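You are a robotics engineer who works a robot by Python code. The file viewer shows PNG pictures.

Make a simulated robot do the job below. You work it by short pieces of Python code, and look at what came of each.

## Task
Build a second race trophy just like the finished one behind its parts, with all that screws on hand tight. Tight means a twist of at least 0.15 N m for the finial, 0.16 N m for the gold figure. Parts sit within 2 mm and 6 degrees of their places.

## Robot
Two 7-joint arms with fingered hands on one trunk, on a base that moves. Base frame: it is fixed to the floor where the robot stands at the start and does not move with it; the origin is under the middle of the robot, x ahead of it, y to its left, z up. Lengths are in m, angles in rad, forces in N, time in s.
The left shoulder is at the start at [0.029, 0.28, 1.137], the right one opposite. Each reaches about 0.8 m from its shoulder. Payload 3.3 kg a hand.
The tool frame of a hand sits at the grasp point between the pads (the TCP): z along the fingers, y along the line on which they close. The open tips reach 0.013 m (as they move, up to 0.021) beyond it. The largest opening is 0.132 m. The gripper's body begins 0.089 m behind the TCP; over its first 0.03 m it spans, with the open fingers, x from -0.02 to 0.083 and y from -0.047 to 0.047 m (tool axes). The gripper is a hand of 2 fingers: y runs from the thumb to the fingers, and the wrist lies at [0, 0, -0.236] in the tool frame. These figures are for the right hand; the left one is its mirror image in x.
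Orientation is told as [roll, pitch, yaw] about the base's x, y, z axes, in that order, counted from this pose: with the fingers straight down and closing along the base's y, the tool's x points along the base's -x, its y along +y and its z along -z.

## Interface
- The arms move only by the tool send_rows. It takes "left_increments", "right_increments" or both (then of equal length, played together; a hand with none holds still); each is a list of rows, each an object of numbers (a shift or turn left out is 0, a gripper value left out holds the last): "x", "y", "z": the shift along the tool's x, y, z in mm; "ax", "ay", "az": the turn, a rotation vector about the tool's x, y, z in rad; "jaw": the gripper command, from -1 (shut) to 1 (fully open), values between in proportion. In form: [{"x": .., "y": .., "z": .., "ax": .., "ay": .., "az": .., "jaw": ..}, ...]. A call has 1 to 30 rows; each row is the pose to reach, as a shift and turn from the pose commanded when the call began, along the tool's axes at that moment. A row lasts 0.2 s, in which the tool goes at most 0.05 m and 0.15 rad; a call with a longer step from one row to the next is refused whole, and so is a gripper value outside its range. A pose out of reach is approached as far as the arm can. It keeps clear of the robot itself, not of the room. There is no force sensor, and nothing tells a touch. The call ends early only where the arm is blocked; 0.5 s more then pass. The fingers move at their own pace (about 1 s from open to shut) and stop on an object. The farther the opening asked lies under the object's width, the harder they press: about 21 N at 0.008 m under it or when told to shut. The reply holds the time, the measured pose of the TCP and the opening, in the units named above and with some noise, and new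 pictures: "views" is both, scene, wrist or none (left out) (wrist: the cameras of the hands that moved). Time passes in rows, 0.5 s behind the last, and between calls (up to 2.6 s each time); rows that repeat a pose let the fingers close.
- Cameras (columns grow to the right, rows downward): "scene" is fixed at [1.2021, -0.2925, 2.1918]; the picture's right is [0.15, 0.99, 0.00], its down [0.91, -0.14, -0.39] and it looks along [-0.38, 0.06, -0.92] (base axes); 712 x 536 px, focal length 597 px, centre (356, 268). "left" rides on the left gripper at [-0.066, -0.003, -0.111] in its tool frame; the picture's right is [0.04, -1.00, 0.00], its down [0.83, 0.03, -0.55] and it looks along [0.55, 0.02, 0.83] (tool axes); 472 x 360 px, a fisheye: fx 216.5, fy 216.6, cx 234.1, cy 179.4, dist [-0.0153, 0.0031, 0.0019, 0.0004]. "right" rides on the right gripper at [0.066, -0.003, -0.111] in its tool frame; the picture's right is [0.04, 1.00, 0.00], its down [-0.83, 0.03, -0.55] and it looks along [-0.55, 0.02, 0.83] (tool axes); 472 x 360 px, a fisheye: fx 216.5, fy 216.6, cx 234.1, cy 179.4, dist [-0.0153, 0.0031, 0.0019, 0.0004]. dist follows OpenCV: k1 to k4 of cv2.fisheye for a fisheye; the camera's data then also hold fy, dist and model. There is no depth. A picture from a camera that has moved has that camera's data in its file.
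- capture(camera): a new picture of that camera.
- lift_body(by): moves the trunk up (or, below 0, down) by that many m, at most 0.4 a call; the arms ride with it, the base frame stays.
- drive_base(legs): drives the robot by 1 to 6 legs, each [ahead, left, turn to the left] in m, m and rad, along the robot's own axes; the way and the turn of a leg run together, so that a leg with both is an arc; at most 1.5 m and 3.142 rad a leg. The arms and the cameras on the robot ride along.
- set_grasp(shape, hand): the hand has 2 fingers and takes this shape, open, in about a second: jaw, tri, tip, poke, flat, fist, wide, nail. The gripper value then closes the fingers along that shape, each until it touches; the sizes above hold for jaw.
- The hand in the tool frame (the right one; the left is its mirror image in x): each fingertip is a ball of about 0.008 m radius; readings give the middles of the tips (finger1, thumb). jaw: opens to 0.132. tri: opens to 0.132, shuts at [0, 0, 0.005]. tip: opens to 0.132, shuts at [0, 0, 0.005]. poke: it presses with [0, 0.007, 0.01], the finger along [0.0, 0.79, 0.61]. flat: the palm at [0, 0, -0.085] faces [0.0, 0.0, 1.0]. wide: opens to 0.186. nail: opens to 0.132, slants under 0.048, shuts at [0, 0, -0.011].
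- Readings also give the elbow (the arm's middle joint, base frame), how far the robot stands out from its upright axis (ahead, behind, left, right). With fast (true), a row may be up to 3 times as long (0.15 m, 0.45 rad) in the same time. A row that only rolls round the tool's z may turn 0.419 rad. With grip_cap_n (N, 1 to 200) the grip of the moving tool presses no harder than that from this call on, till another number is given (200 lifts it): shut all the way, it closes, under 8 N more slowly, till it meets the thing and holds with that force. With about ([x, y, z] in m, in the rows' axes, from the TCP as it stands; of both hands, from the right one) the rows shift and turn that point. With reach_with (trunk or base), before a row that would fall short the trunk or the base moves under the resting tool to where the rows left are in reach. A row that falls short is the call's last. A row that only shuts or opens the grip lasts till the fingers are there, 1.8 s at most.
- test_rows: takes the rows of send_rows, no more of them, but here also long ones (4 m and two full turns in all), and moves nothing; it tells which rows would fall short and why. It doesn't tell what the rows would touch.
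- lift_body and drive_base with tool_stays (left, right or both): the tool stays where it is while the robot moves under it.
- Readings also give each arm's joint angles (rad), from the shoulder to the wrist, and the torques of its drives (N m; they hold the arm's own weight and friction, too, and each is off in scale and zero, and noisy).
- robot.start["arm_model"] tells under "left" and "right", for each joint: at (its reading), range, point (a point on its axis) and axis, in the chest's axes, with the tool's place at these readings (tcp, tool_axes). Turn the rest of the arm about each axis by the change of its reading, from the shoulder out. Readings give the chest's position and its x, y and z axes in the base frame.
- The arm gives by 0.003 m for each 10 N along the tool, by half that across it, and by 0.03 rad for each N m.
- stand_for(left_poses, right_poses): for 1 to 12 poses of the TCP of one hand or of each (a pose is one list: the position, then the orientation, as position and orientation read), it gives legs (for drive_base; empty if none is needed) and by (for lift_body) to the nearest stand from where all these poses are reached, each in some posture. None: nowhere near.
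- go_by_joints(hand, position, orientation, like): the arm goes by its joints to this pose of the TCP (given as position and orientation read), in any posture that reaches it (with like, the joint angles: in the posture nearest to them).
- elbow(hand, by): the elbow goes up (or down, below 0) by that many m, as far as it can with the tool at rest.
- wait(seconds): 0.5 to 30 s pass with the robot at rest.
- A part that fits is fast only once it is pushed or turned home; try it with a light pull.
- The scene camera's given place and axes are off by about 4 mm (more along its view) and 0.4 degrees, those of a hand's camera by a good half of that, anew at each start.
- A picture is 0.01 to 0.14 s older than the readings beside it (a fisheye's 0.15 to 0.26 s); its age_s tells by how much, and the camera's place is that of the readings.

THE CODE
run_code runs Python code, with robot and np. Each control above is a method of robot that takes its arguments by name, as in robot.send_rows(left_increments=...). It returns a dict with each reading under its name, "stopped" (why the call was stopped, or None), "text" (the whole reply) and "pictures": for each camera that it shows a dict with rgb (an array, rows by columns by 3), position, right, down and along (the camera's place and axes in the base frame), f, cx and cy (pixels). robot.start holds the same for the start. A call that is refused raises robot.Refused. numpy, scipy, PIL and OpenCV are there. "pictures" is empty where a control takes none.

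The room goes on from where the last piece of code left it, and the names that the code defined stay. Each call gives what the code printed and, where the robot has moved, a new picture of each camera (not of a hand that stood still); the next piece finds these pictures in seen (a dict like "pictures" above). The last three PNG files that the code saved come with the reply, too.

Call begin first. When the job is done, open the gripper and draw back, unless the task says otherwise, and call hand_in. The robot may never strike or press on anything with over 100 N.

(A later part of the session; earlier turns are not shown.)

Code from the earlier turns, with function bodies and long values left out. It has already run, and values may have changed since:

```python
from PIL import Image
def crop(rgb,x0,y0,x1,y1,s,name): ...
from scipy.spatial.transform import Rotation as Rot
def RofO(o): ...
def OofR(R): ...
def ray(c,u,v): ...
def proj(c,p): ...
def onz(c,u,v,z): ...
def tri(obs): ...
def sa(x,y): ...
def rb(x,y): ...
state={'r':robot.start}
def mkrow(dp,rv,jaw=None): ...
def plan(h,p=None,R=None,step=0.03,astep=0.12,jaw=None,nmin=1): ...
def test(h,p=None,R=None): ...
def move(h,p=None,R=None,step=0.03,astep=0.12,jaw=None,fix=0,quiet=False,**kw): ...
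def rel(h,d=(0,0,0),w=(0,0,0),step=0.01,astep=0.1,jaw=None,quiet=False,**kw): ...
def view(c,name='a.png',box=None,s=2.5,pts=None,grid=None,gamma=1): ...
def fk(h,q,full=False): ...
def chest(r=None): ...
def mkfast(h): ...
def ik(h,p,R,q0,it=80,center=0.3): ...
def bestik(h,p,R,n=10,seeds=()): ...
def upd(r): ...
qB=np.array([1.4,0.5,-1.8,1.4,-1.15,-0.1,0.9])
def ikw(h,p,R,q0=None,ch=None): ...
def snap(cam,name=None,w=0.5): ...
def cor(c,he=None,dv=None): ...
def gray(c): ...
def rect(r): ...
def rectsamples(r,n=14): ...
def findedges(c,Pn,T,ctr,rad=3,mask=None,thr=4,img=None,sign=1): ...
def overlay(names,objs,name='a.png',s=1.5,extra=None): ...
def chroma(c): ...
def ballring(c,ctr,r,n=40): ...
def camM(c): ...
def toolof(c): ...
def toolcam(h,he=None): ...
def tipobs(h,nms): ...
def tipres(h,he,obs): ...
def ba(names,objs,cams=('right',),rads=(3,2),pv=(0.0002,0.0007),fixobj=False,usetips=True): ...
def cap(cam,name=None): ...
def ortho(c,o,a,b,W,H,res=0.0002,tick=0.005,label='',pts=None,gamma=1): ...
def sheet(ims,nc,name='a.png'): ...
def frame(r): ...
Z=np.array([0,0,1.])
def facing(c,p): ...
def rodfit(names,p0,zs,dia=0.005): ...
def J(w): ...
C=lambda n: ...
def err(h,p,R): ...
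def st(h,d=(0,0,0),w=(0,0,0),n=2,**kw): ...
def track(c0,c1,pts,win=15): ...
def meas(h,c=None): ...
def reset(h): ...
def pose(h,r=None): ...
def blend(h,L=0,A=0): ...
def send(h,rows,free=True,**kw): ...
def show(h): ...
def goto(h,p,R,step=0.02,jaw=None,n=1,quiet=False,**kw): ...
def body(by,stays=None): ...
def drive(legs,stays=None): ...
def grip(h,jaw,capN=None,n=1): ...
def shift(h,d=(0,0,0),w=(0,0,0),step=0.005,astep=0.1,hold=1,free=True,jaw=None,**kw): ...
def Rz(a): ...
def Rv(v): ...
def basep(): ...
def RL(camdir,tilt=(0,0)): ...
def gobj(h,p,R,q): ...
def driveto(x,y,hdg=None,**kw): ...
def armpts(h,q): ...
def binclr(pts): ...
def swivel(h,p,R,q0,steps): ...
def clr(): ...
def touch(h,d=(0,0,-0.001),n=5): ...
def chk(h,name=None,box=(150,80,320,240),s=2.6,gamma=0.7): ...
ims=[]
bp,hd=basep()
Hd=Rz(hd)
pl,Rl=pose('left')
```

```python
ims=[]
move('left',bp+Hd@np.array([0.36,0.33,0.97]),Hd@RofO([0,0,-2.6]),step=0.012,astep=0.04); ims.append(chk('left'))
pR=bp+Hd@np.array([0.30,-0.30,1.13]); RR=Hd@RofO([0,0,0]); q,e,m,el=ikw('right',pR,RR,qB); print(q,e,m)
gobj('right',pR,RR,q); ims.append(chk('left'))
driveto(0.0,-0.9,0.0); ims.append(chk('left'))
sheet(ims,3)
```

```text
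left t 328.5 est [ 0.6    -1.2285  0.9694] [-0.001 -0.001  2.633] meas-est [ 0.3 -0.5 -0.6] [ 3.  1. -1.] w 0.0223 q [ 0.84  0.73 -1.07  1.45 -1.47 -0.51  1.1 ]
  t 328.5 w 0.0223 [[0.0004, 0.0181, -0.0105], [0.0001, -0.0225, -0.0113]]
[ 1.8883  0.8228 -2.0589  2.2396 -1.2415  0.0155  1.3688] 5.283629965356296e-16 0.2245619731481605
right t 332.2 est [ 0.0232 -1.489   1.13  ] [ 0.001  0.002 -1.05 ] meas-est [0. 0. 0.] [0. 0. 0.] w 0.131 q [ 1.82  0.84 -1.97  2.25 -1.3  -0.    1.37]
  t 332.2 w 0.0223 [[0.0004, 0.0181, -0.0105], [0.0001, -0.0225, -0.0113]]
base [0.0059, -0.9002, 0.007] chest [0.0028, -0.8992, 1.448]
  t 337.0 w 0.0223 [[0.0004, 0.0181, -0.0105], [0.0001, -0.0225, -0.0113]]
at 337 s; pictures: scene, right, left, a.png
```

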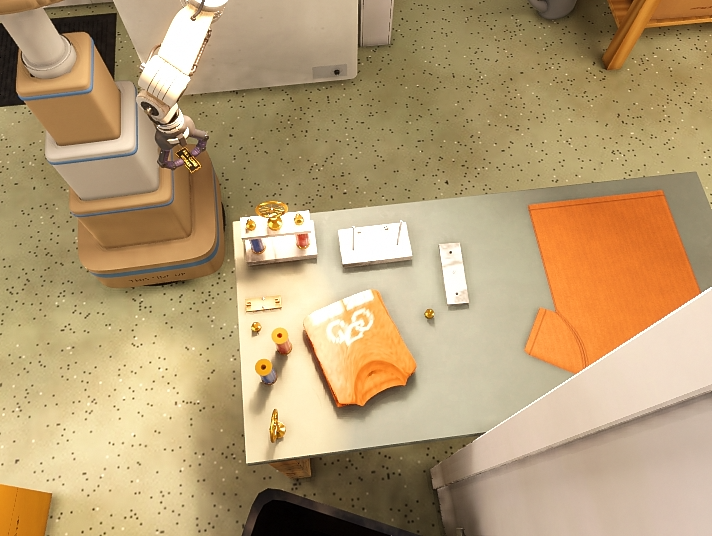

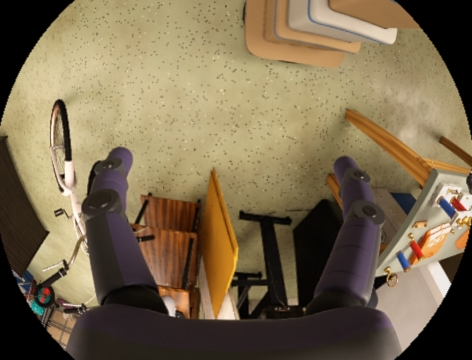

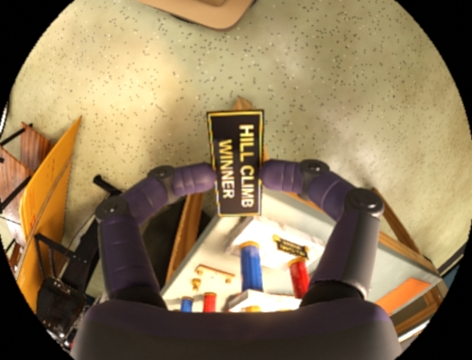

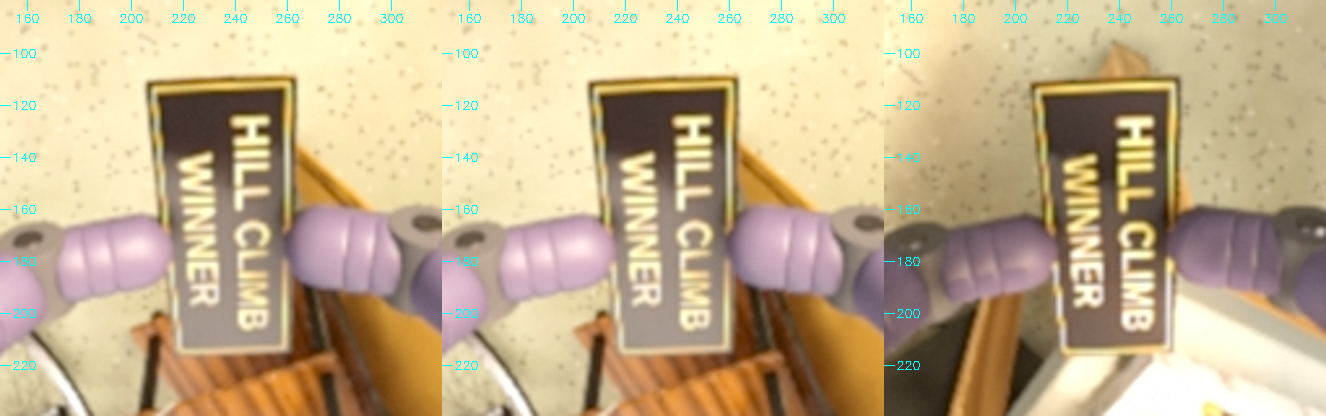

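```python
driveto(0.0,0.05,0.0); driveto(0.235,0.05,0.0)
a=chk('left'); show('left'); show('right')
ims=[]
for jw,cp_ in((J(0.02),200),(J(0.006),200),(J(0.02),200),(J(0.002),200),(J(0.02),200),(J(0.0005),200),(J(0.02),200),(-1,4),(J(0.02),200),(-1,200)):
    r=send('right',[{'jaw':jw}],free=False,grip_cap_n=cp_); r=upd(robot.wait(seconds=2)); 
    if jw<J(0.01): print(round(jw,4),cp_,r['right_gripper_width'],r['right_fingertips']); ims.append(view(cap('right'),None,(200,140,270,190),6,grid=10))
sheet(ims,3)
```

```text
base [-0.0104, 0.0635, 0.008] chest [-0.0067, 0.0618, 1.4487]
base [0.2295, 0.048, 0.002] chest [0.2369, 0.0492, 1.4482]
  t 346.2 w 0.0222 [[-0.0005, 0.0176, -0.0107], [0.0, -0.0226, -0.0113]]
left t 346.2 est [0.5922 0.3827 0.9678] [-0.002 -0.002 -2.602] meas-est [0. 0. 0.] [0. 0. 0.] w 0.0222 q [ 0.84  0.73 -1.09  1.45 -1.44 -0.51  1.1 ]
right t 346.2 est [ 0.5315 -0.2499  1.1299] [-0.     0.003 -0.   ] meas-est [0. 0. 0.] [0. 0. 0.] w 0.131 q [ 1.82  0.84 -1.97  2.25 -1.3  -0.    1.37]
-0.9091 200 0.0063 [[0.0004, 0.0111, 0.0048], [-0.0005, -0.0124, 0.005]]
-0.9697 200 0.0 [[0.0009, 0.006, 0.0051], [-0.0002, -0.0047, 0.0047]]
-0.9924 200 0.0 [[-0.0007, 0.0056, 0.004], [-0.0009, -0.004, 0.0042]]
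-1 4 0.0001 [[0.0004, 0.0085, 0.0048], [0.0006, -0.0048, 0.0051]]
-1 200 0.0 [[0.0005, 0.0054, 0.0048], [0.0003, -0.0049, 0.0046]]
at 379 s; pictures: scene, right, left, a.png
```

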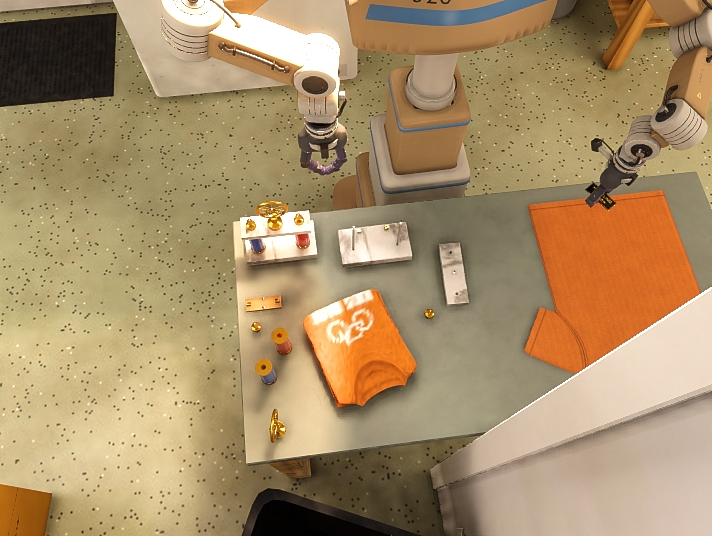

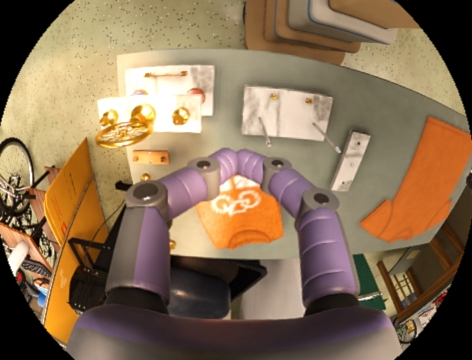

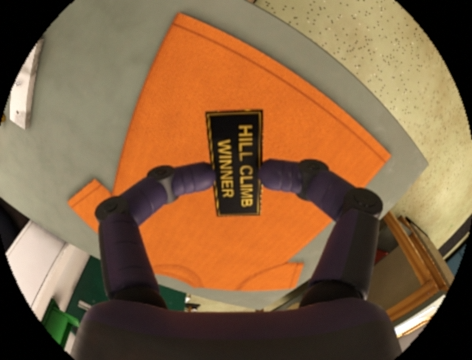

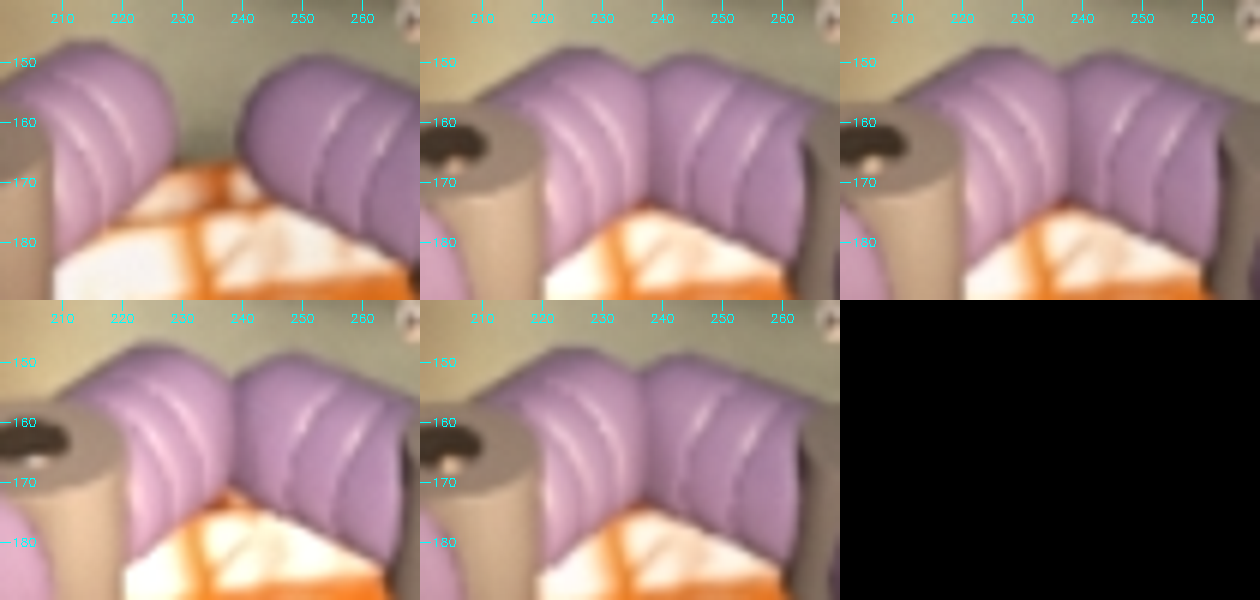

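```python
def RLh(a,down=0.0):
    z=np.array([np.cos(a)*np.cos(down),np.sin(a)*np.cos(down),-np.sin(down)]); x=np.array([np.sin(a),-np.cos(a),0]); return np.array([x,np.cross(z,x),z]).T
print(RLh(0))
cp,cR=chest()
for cz in(1.30,1.38):
  for a in(-0.5,-0.9,-1.3):
    for hp in([0.66,0.06,0.95],):
        ch=(np.array([cp[0],cp[1],cz]),cR)
        o=bestik('left',cR.T@(np.array(hp)-ch[0]),cR.T@RLh(a),4,[np.array(state['r']['left_joint angles']),np.array([0.3,0.4,-0.6,1.5,0,0,0.]),np.array([0.3,0.4,-0.6,1.5,0,0,2.]),np.array([0.3,0.4,-0.6,1.5,0,0,-2.])])
        q,e,m,el=ikw('right',np.array(hp)+[0,0,.012],RofO([0,0,a]),ch=ch)
        print(cz,a,[(round(m_,2),np.round(q_,2),np.round(el_+ch[0],2)) for m_,q_,el_ in o[:1]],'R',np.round(q,2),round(e,3),round(m,2))
```

```text
[[ 0.  0.  1.]
 [-1. -0.  0.]
 [ 0. -1. -0.]]
1.3 -0.5 [(np.float64(0.39), array([ 0.46,  0.28, -1.73,  1.47,  1.08, -0.2 , -2.57]), array([0.38, 0.38, 1.04]))] R [ 1.68 -0.4  -2.2   0.73 -1.15  0.56  1.77] 0.032 0.0
1.3 -0.9 [(np.float64(0.72), array([ 0.65,  0.49, -1.76,  1.47,  0.71,  0.11, -2.29]), array([0.41, 0.44, 1.08]))] R [ 1.67 -0.4  -2.18  0.71 -1.17  0.55  2.15] 0.034 0.0
1.3 -1.3 [(np.float64(0.86), array([ 0.79,  0.48, -1.69,  1.19,  0.38,  0.64, -2.14]), array([0.44, 0.44, 1.11]))] R [ 1.65 -0.4  -2.14  0.66 -1.23  0.51  2.49] 0.038 0.0
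1.38 -0.5 [(np.float64(0.44), array([ 0.32,  0.1 , -1.61,  0.93,  1.03,  0.1 , -2.35]), array([0.35, 0.33, 1.1 ]))] R [ 1.47 -0.4  -2.45  0.58 -0.96  0.6   1.84] 0.086 0.0
1.38 -0.9 [(np.float64(0.69), array([ 0.47,  0.28, -1.6 ,  0.97,  0.69,  0.43, -2.24]), array([0.38, 0.38, 1.12]))] R [ 1.47 -0.4  -2.44  0.57 -0.97  0.6   2.22] 0.087 0.0
1.38 -1.3 [(np.float64(0.44), array([ 0.62,  0.15, -1.57,  0.47,  0.44,  1.04, -2.12]), array([0.42, 0.34, 1.14]))] R [ 1.46 -0.4  -2.43  0.55 -0.99  0.59  2.6 ] 0.09 0.0
at 379 s; pictures: none, as the robot has not moved
```

```python
driveto(0.235,0.13,0.0)
body(-0.12,'left'); show('right')
HP=np.array([0.62,0.03,0.935]); aH=-0.9
q,e,m,el=ikw('right',HP+[0,0,.012],RofO([0,0,aH])); print('R',np.round(q,2),e,m)
q,e,m,el=ikw('left',HP,RLh(aH),np.array([0.65,0.49,-1.76,1.47,0.71,0.11,-2.29])); print('L',np.round(q,2),e,m,el)
show('left')
print(test('left',[0.62,0.25,0.96],RofO([0,0,np.pi+aH-np.pi/2])))
print(test('left',HP+[0,0.05,0.02],RLh(aH)))
print(np.linalg.norm(Rot.from_matrix(RLh(aH)@pose('left')[1].T).as_rotvec()), RLh(aH,np.pi/2),OofR(RLh(aH,np.pi/2)))
a=chk('left'); Image.fromarray(a).save('a.png')
```

```text
base [0.2379, 0.1275, 0.001] chest [0.2419, 0.1297, 1.4495]
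chest [0.2435, 0.1285, 1.33]
right t 383.8 est [ 0.5373 -0.1681  1.0098] [0.    0.004 0.001] meas-est [0. 0. 0.] [0. 0. 0.] w 0.0 q [ 1.65  0.88 -1.73  2.24 -1.46 -0.03  1.36]
R [ 1.59  0.08 -1.94  1.47 -1.2   0.05  2.3 ] 2.083475574689895e-16 0.2638161437276547
L [ 0.52  0.1  -1.83  1.11  0.82  0.09 -2.32] 1.5801632271456033e-16 0.5064097034272441 [0.3983 0.4139 1.0726]
left t 383.8 est [0.5975 0.4637 0.9695] [-0.001 -0.003 -2.6  ] meas-est [0. 0. 0.] [0. 0. 0.] w 0.0217 q [ 1.44  0.86 -1.6   1.82 -1.46 -0.12  1.49]
every row is in reach
left fingertips at the last pose, as now bent (base frame): [[0.607, 0.263, 0.969], [0.632, 0.232, 0.97]]
left hand would fall short: row 10, 11, 12, 13, 14, 15, 16, 17, 18, 19, 20, 21, 22, 23, 24, 25, 26 (row 10: the arm would meet the robot's body; short by 0.009 m and 0.07 rad; another posture of the arm reaches the last pose; with reach_with the robot looks for a place from which the rows are in reach)
left fingertips at the last pose, as now bent (base frame): [[0.612, 0.087, 0.936], [0.612, 0.088, 0.976]]
3.0523959176807116 [[-0.7833 -0.6216  0.    ]
 [-0.6216  0.7833 -0.    ]
 [ 0.     -0.     -1.    ]] [-0.      0.      0.6708]
  t 383.8 w 0.0217 [[-0.0002, 0.0181, -0.0107], [0.0001, -0.0224, -0.0114]]
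at 384 s; pictures: scene, right, left, a.png
```

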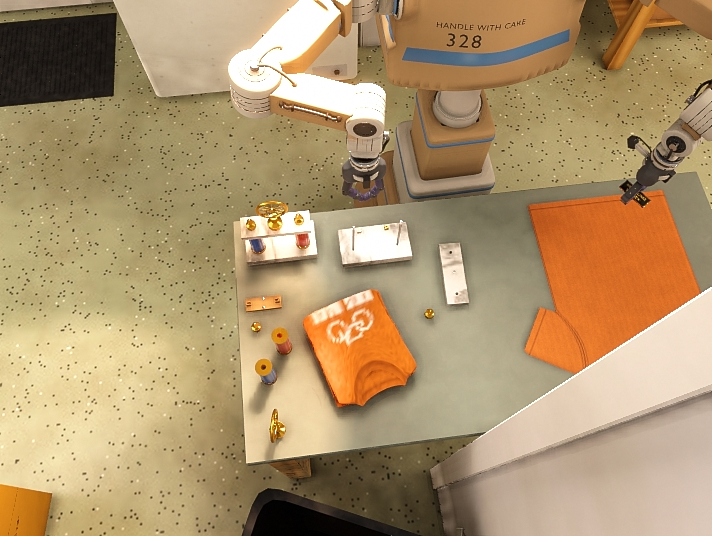

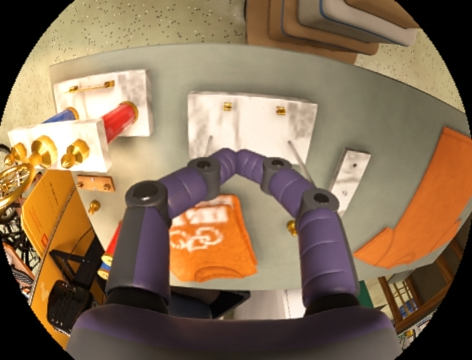

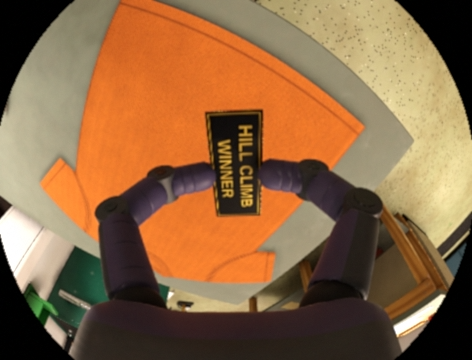

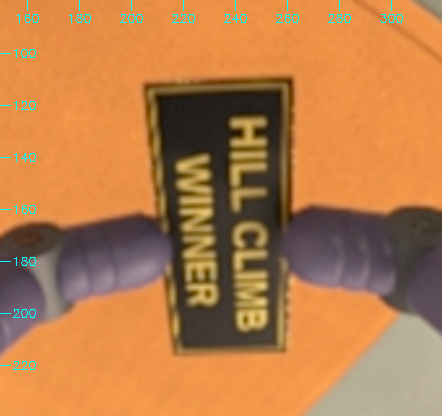

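```python
move('right',[0.54,-0.15,1.06],RofO([0,0,0]),jaw=1)
ims=[]
move('left',[0.64,0.25,0.93],RofO([0,0,2.3]),step=0.012,astep=0.06); ims.append(chk('left'))
move('left',[0.64,0.20,0.93],RofO([0,0,0.6708]),step=0.012,astep=0.06); ims.append(chk('left'))
print(test('left',[0.63,0.10,0.94],RLh(aH)))
sheet(ims,2)
```

```text
right t 384.6 est [ 0.5399 -0.1506  1.0596] [-0.    -0.002  0.001] meas-est [-0.2 -0.6 -0.4] [-0. -1.  1.] w 0.1223 q [ 1.94  0.8  -1.86  2.3  -1.39  0.16  1.48]
left t 390.5 est [0.6384 0.2494 0.9298] [-0.001 -0.001  2.298] meas-est [-0.2 -0.1 -0. ] [ 1. -0. -1.] w 0.0219 q [ 1.58  0.1  -2.01  1.4  -1.13  0.07  0.47]
  t 390.5 w 0.0219 [[-0.0006, 0.0174, -0.0105], [0.0006, -0.021, -0.0099]]
left t 396.6 est [0.6402 0.1999 0.9295] [0.002 0.    0.67 ] meas-est [ 0.  -0.  -0.1] [ 1.  1. -1.] w 0.0225 q [ 1.68 -0.12 -2.22  1.3  -0.95  0.26 -1.  ]
  t 396.6 w 0.0225 [[0.0002, 0.0181, -0.0112], [0.0002, -0.0219, -0.0109]]
every row is in reach
left fingertips at the last pose, as now bent (base frame): [[0.623, 0.109, 0.922], [0.623, 0.109, 0.962]]
at 397 s; pictures: scene, right, left, a.png
```

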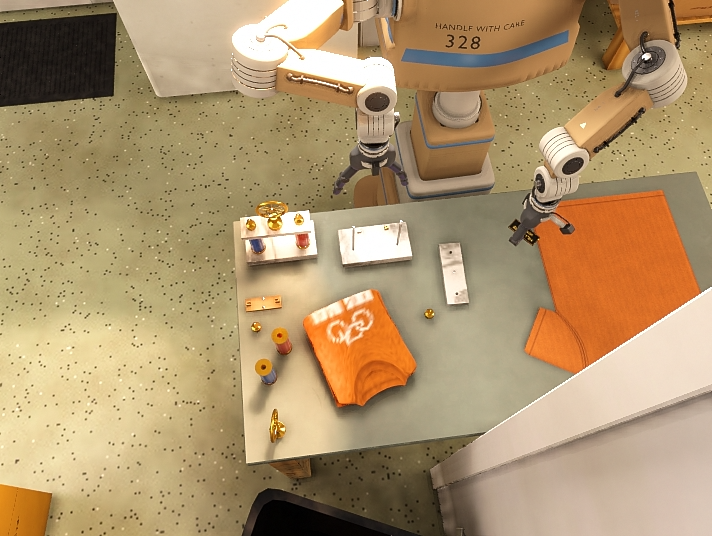

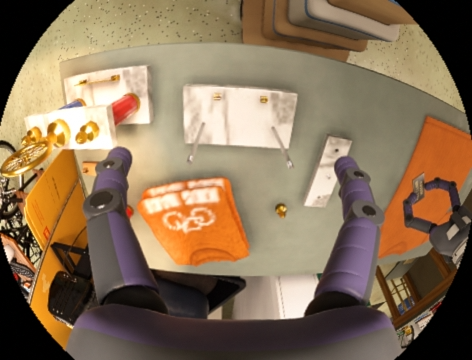

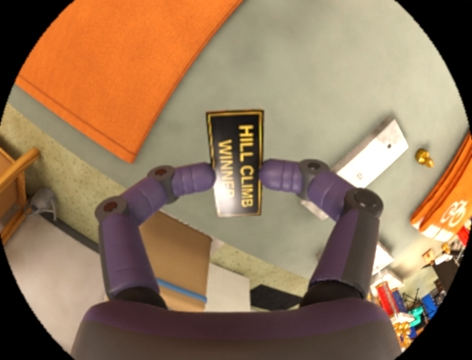

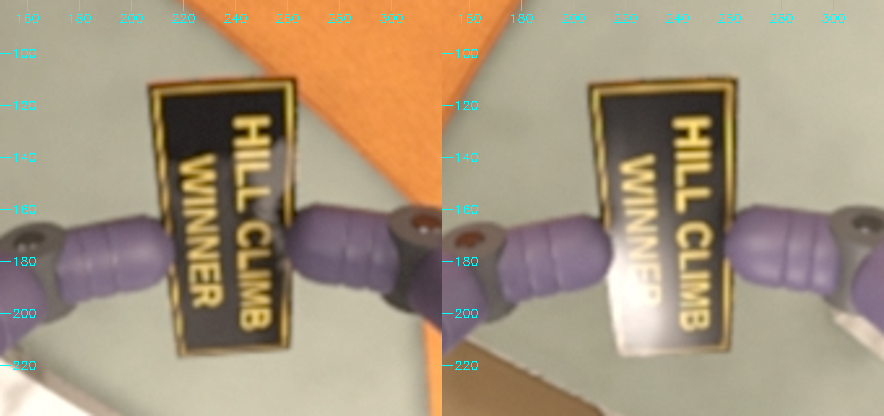

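```python
ims=[]
move('left',[0.635,0.14,0.94],RLh(aH,0.8),step=0.012,astep=0.05); ims.append(chk('left'))
goto('left',HP,RLh(aH),step=0.01,astep=0.05); ims.append(chk('left','h0')); print(state['r']['left_elbow'])
sheet(ims,2)
```

```text
left t 400.2 est [0.6346 0.1408 0.9406] [-0.771  0.001  0.671] meas-est [-0.2  0.4  0.3] [-1.  1.  1.] w 0.0224 q [ 1.45  0.33 -2.2   1.89 -0.15 -0.63 -1.36]
  t 400.2 w 0.0224 [[0.0002, 0.0181, -0.0112], [0.0002, -0.0219, -0.0109]]
left t 404.4 est [0.6196 0.0303 0.9351] [-1.571 -0.001  0.671] meas-est [-0.5  0.4  0.2] [-0. -2.  0.] w 0.022 q [ 0.64  0.06 -2.11  1.06  1.01 -0.06 -2.14]
  t 404.4 w 0.022 [[0.0002, 0.0181, -0.0112], [0.0002, -0.0219, -0.0109]]
[0.4185, 0.4029, 1.0881]
at 404 s; pictures: scene, left, a.png
```

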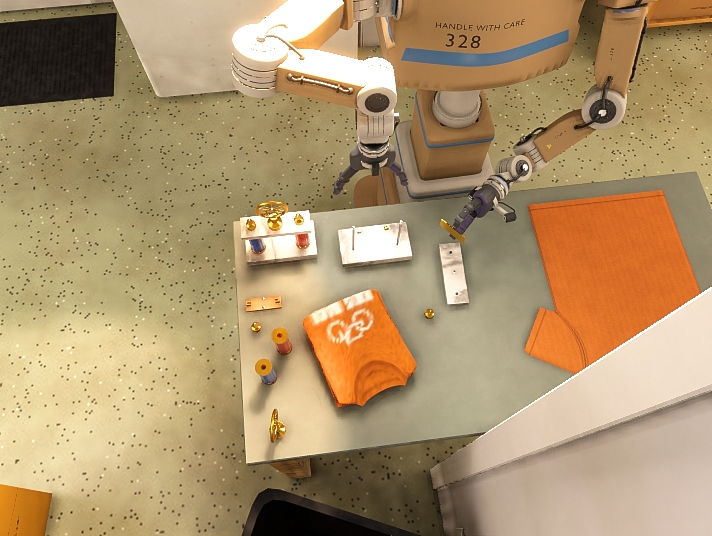

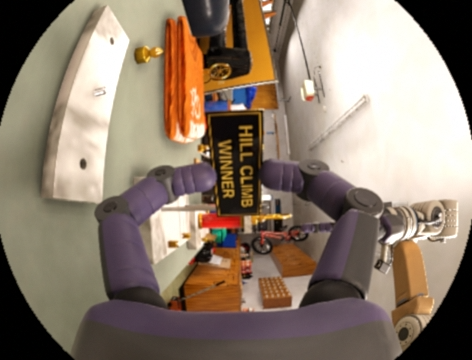

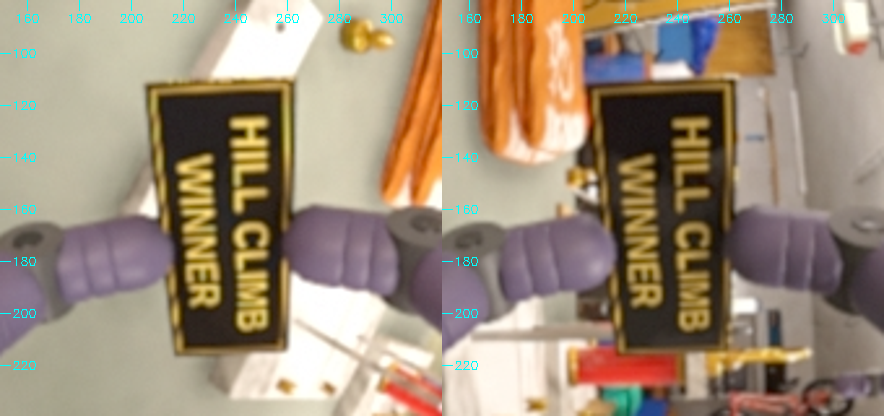

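```python
pl,Rl=pose('left'); PC=pl+Rl@np.array([0,-0.002,-0.004]); nH=Rl[:,2].copy(); lH=Rl[:,0].copy()
RH=RofO([0,0,aH]); print(PC,nH,lH)
move('right',PC+[0,0,0.13],RH,jaw=J(0.095))
goto('right',PC+[0,0,0.06]+0.066*nH,RH); snap('right','h1')
goto('right',PC+[0,0,0.055],RH); snap('right','h2')
def platepts(PC,l,u,L=0.072,H=0.030): return [PC+a*L/2*l+b*H/2*u for a,b in((1,1),(-1,1),(-1,-1),(1,-1))]
view(C('h1'),'a.png',(150,30,320,170),7,grid=10,pts=platepts(PC,lH,Z),gamma=0.8)
view(C('h2'),'b.png',(150,70,320,210),7,grid=10,pts=platepts(PC,lH,Z),gamma=0.8)
```

```text
[0.6171 0.0334 0.9371] [ 0.6217 -0.7833  0.0006] [-0.7833 -0.6217 -0.0005]
right t 406.5 est [0.6155 0.034  1.0666] [-0.002  0.    -0.903] meas-est [-0.5  0.1 -0.1] [-2.  3. -4.] w 0.0937 q [ 1.93  0.1  -1.9   1.64 -1.25  0.33  2.45]
right t 409.0 est [ 0.6586 -0.0182  0.9976] [-0.   0.  -0.9] meas-est [0.8 0.1 0.8] [-0.  1. -1.] w 0.0937 q [ 1.78  0.18 -2.04  1.48 -1.15  0.24  2.21]
right t 411.4 est [0.6174 0.0335 0.9923] [-0.   0.  -0.9] meas-est [0.6 0.1 0.4] [-0.  1. -2.] w 0.0937 q [ 1.77  0.07 -1.99  1.59 -1.16  0.18  2.42]
at 412 s; pictures: scene, right, a.png, b.png
```

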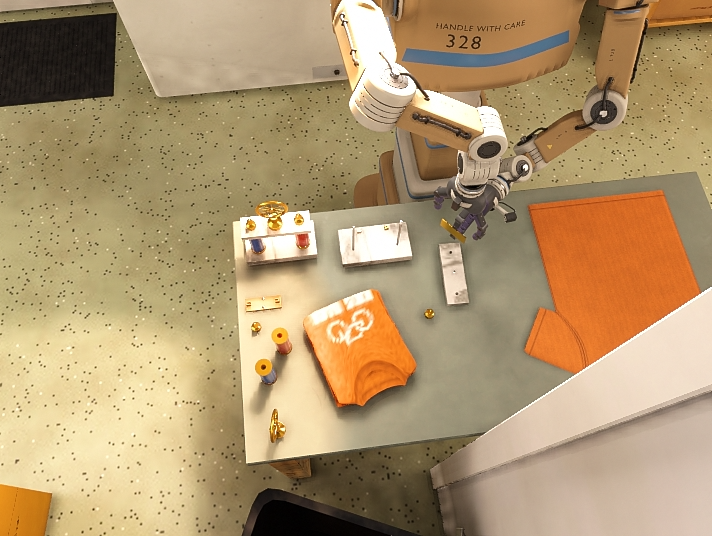

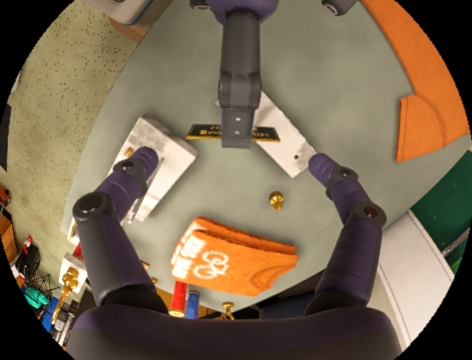

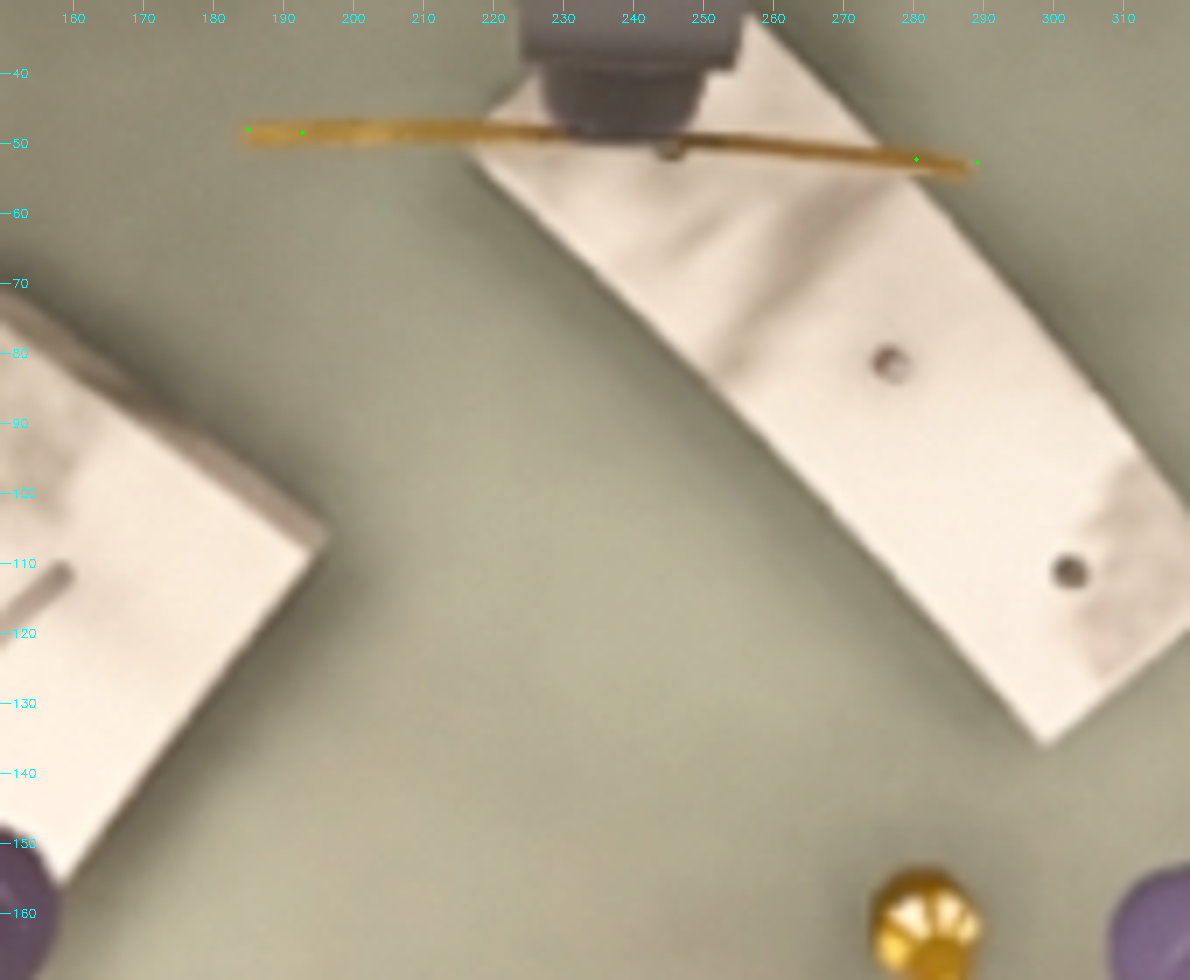

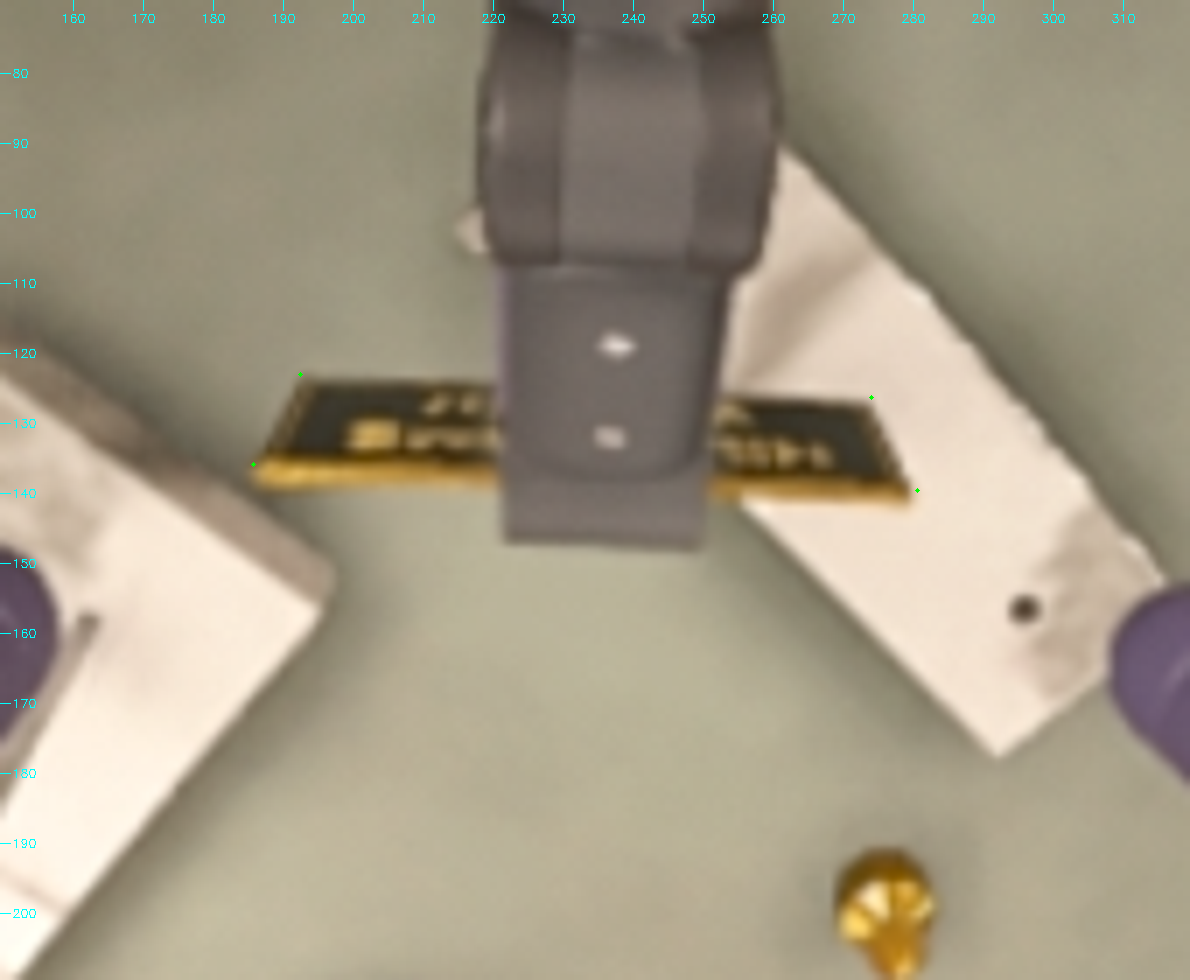

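```python
PC=PC+0.0006*nH+0.0006*lH
goto('right',PC+[0,0,0.012],RH,step=0.006,jaw=J(0.082))
cr=snap('right','h3'); cl=cap('left','h4'); tipsT=np.array(state['r']['right_fingertips']); print(tipsT)
tc=toolcam('right')
view(cr,'a.png',(130,110,340,220),6,grid=10,pts=[proj(tc,q) for q in[(0,.036,-.003),(0,-.036,-.003),(0,.036,.005),(0,-.036,.005),(0,.036,.027),(0,-.036,.027)]]+[proj(tc,q) for t in tipsT for q in ballring(tc,t,0.008,16)],gamma=0.8)
pr,Rr_=pose('right')
view(cor(cl),'b.png',(170,50,330,270),5,grid=10,pts=platepts(PC,lH,Z)+[q for t in tipsT for q in ballring(cor(cl),pr+Rr_@t,0.008,16)])
```

```text
right t 414.5 est [0.6169 0.0328 0.9488] [ 0.   0.  -0.9] meas-est [-0.5  0.6 -0.9] [ 2. -0.  3.] w 0.0797 q [ 1.68  0.05 -2.06  1.53 -1.09  0.12  2.39]
[[-0.0002  0.0486  0.0051]
 [-0.0003 -0.0489  0.0041]]
at 415 s; pictures: scene, right, a.png, b.png
```

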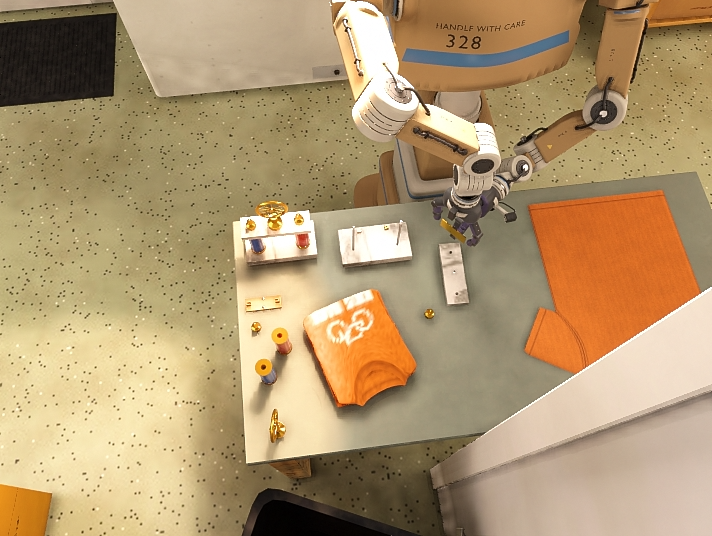

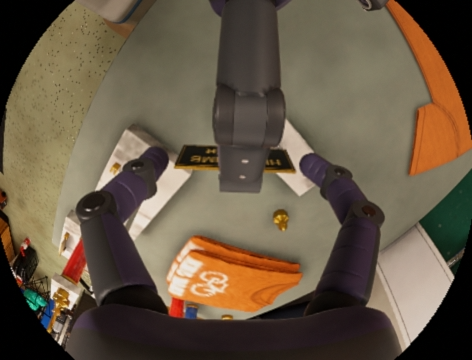

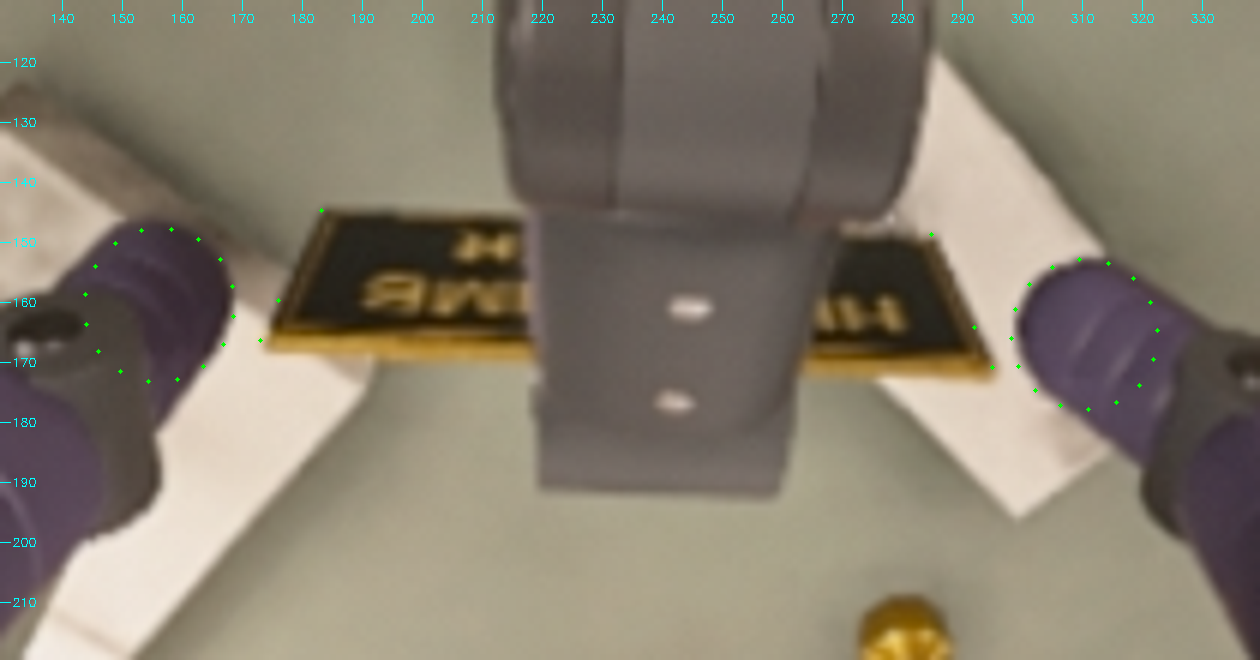

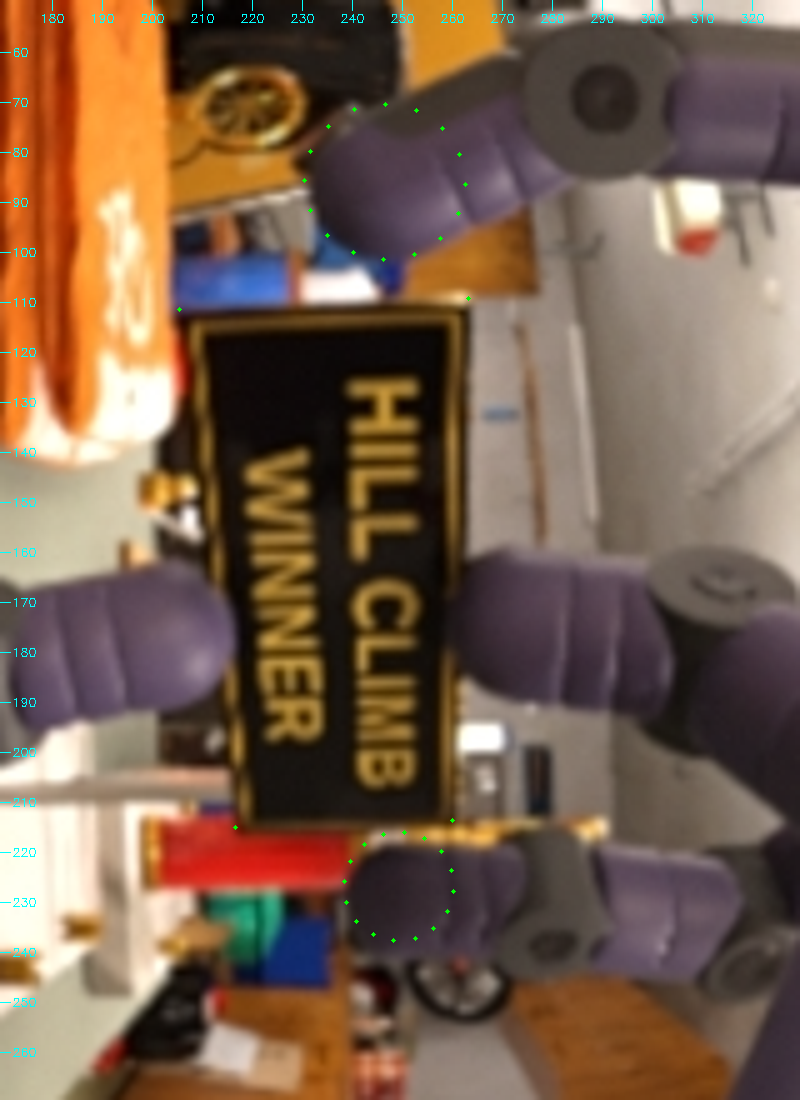

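```python
BX=(130,110,340,220)
grip('right',-1,5); upd(robot.wait(seconds=2))
ims=[chk('right','h5',BX,3.2)]
grip('left',J(0.044),5); upd(robot.wait(seconds=1.5)); print(state['r']['left_gripper_width'])
ims.append(chk('right','h6',BX,3.2))
upd(robot.wait(seconds=5)); ims.append(chk('right','h7',BX,3.2))
sheet(ims,2); view(cap('left'),'b.png',(170,50,330,270),4)
```

```text
width 0.0683 [[0.0006, 0.0419, 0.0049], [-0.0005, -0.0438, 0.005]]
  t 418.1 w 0.0677 [[0.0006, 0.0419, 0.0049], [0.0001, -0.0416, 0.0045]]
width 0.0426 [[0.0002, 0.0305, -0.0104], [0.0002, -0.0307, -0.0108]]
0.0426
  t 421.6 w 0.0677 [[0.0006, 0.0419, 0.0049], [-0.0002, -0.0429, 0.0048]]
  t 426.6 w 0.0677 [[0.0006, 0.0419, 0.0049], [-0.0002, -0.0429, 0.0048]]
at 427 s; pictures: scene, right, left, a.png, b.png
```

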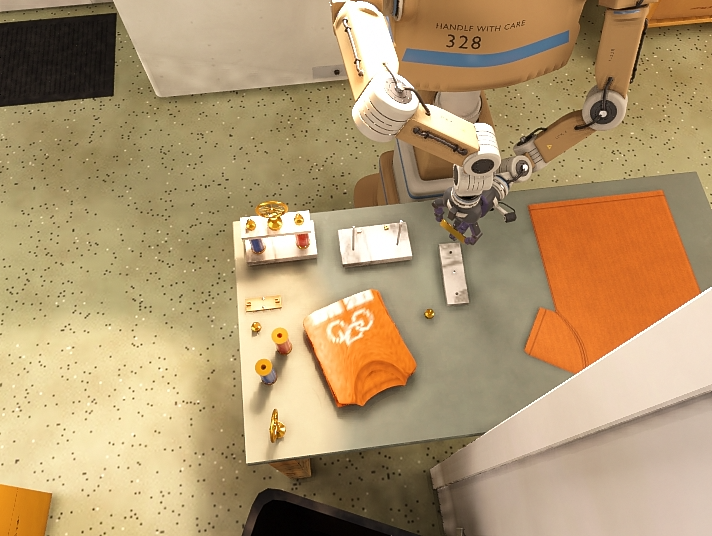

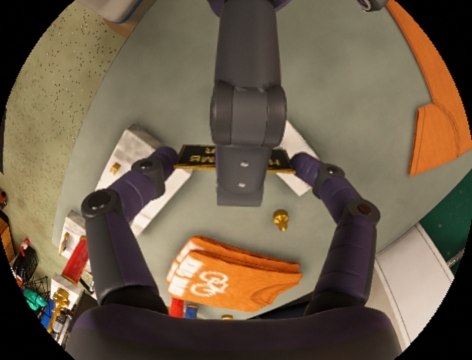

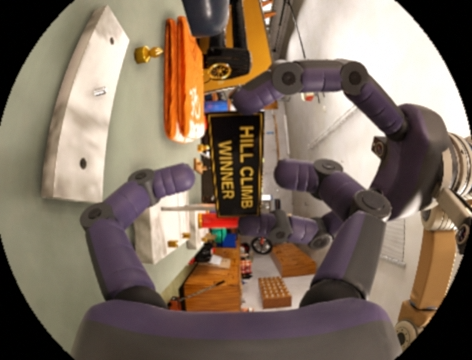

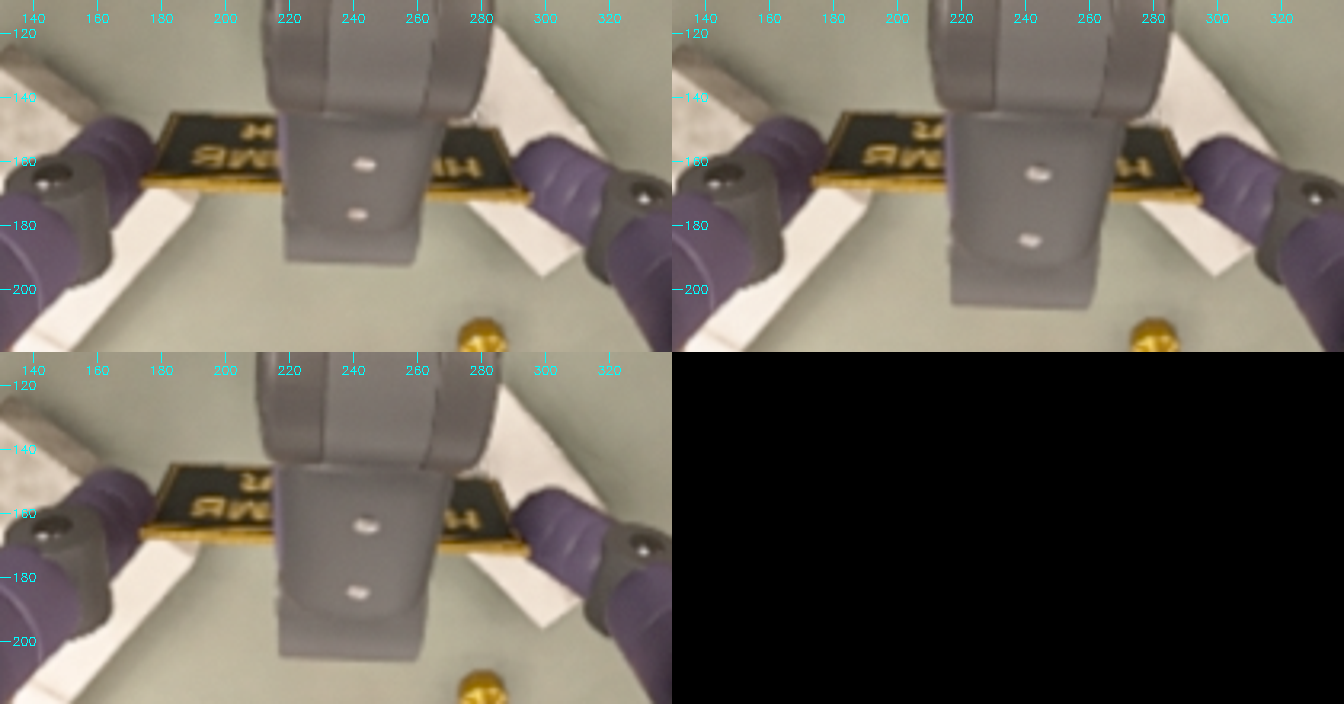

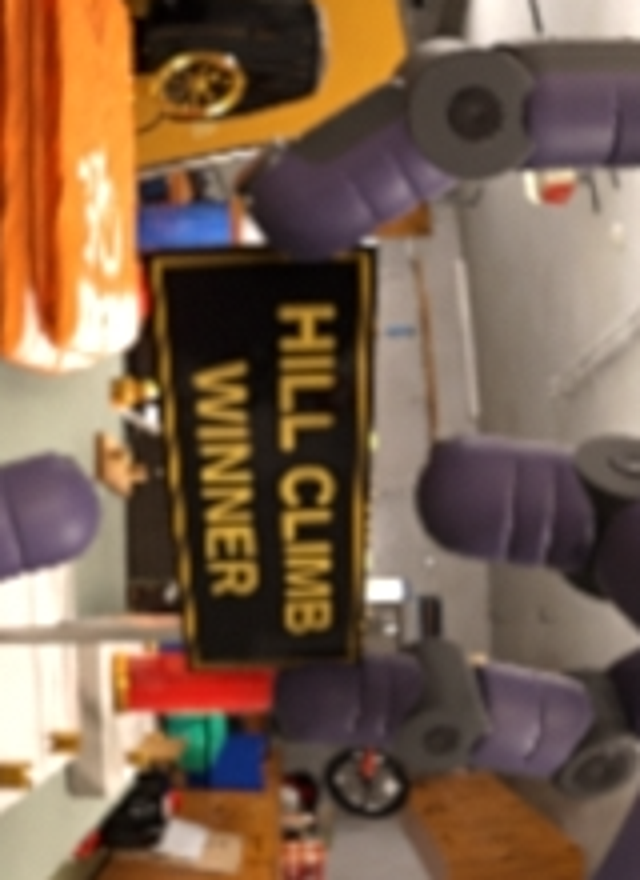

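```python
shift('left',-0.03*nH,step=0.005); shift('left',-0.02*nH+[0.0,0.03,-0.012],step=0.008); shift('left',[0.03,0.07,0.0],step=0.015); show('left')
ims=[chk('right','h8',BX,3.2)]
move('right',[0.55,0.0,0.945],RofO([0,0,-0.014]),step=0.008,astep=0.05); ims.append(chk('right','h9',BX,3.2))
sheet(ims,2)
```

```text
left t 431.7 est [0.6184 0.1697 0.9234] [-1.572 -0.     0.671] meas-est [-0.3  0.3 -0.4] [-1.  0.  0.] w 0.0426 q [ 0.65  0.42 -2.13  1.26  1.1   0.13 -2.12]
  t 431.7 w 0.0677 [[0.0006, 0.0419, 0.0049], [-0.0002, -0.0429, 0.0048]]
right t 436.1 est [0.5502 0.     0.9454] [-0.     0.    -0.013] meas-est [0.1 0.  0.2] [-1.  1.  3.] w 0.0677 q [ 1.74  0.14 -2.16  1.92 -0.98 -0.03  1.74]
  t 436.1 w 0.0677 [[0.0006, 0.0419, 0.0049], [-0.0002, -0.0429, 0.0048]]
at 436 s; pictures: scene, right, left, a.png
```

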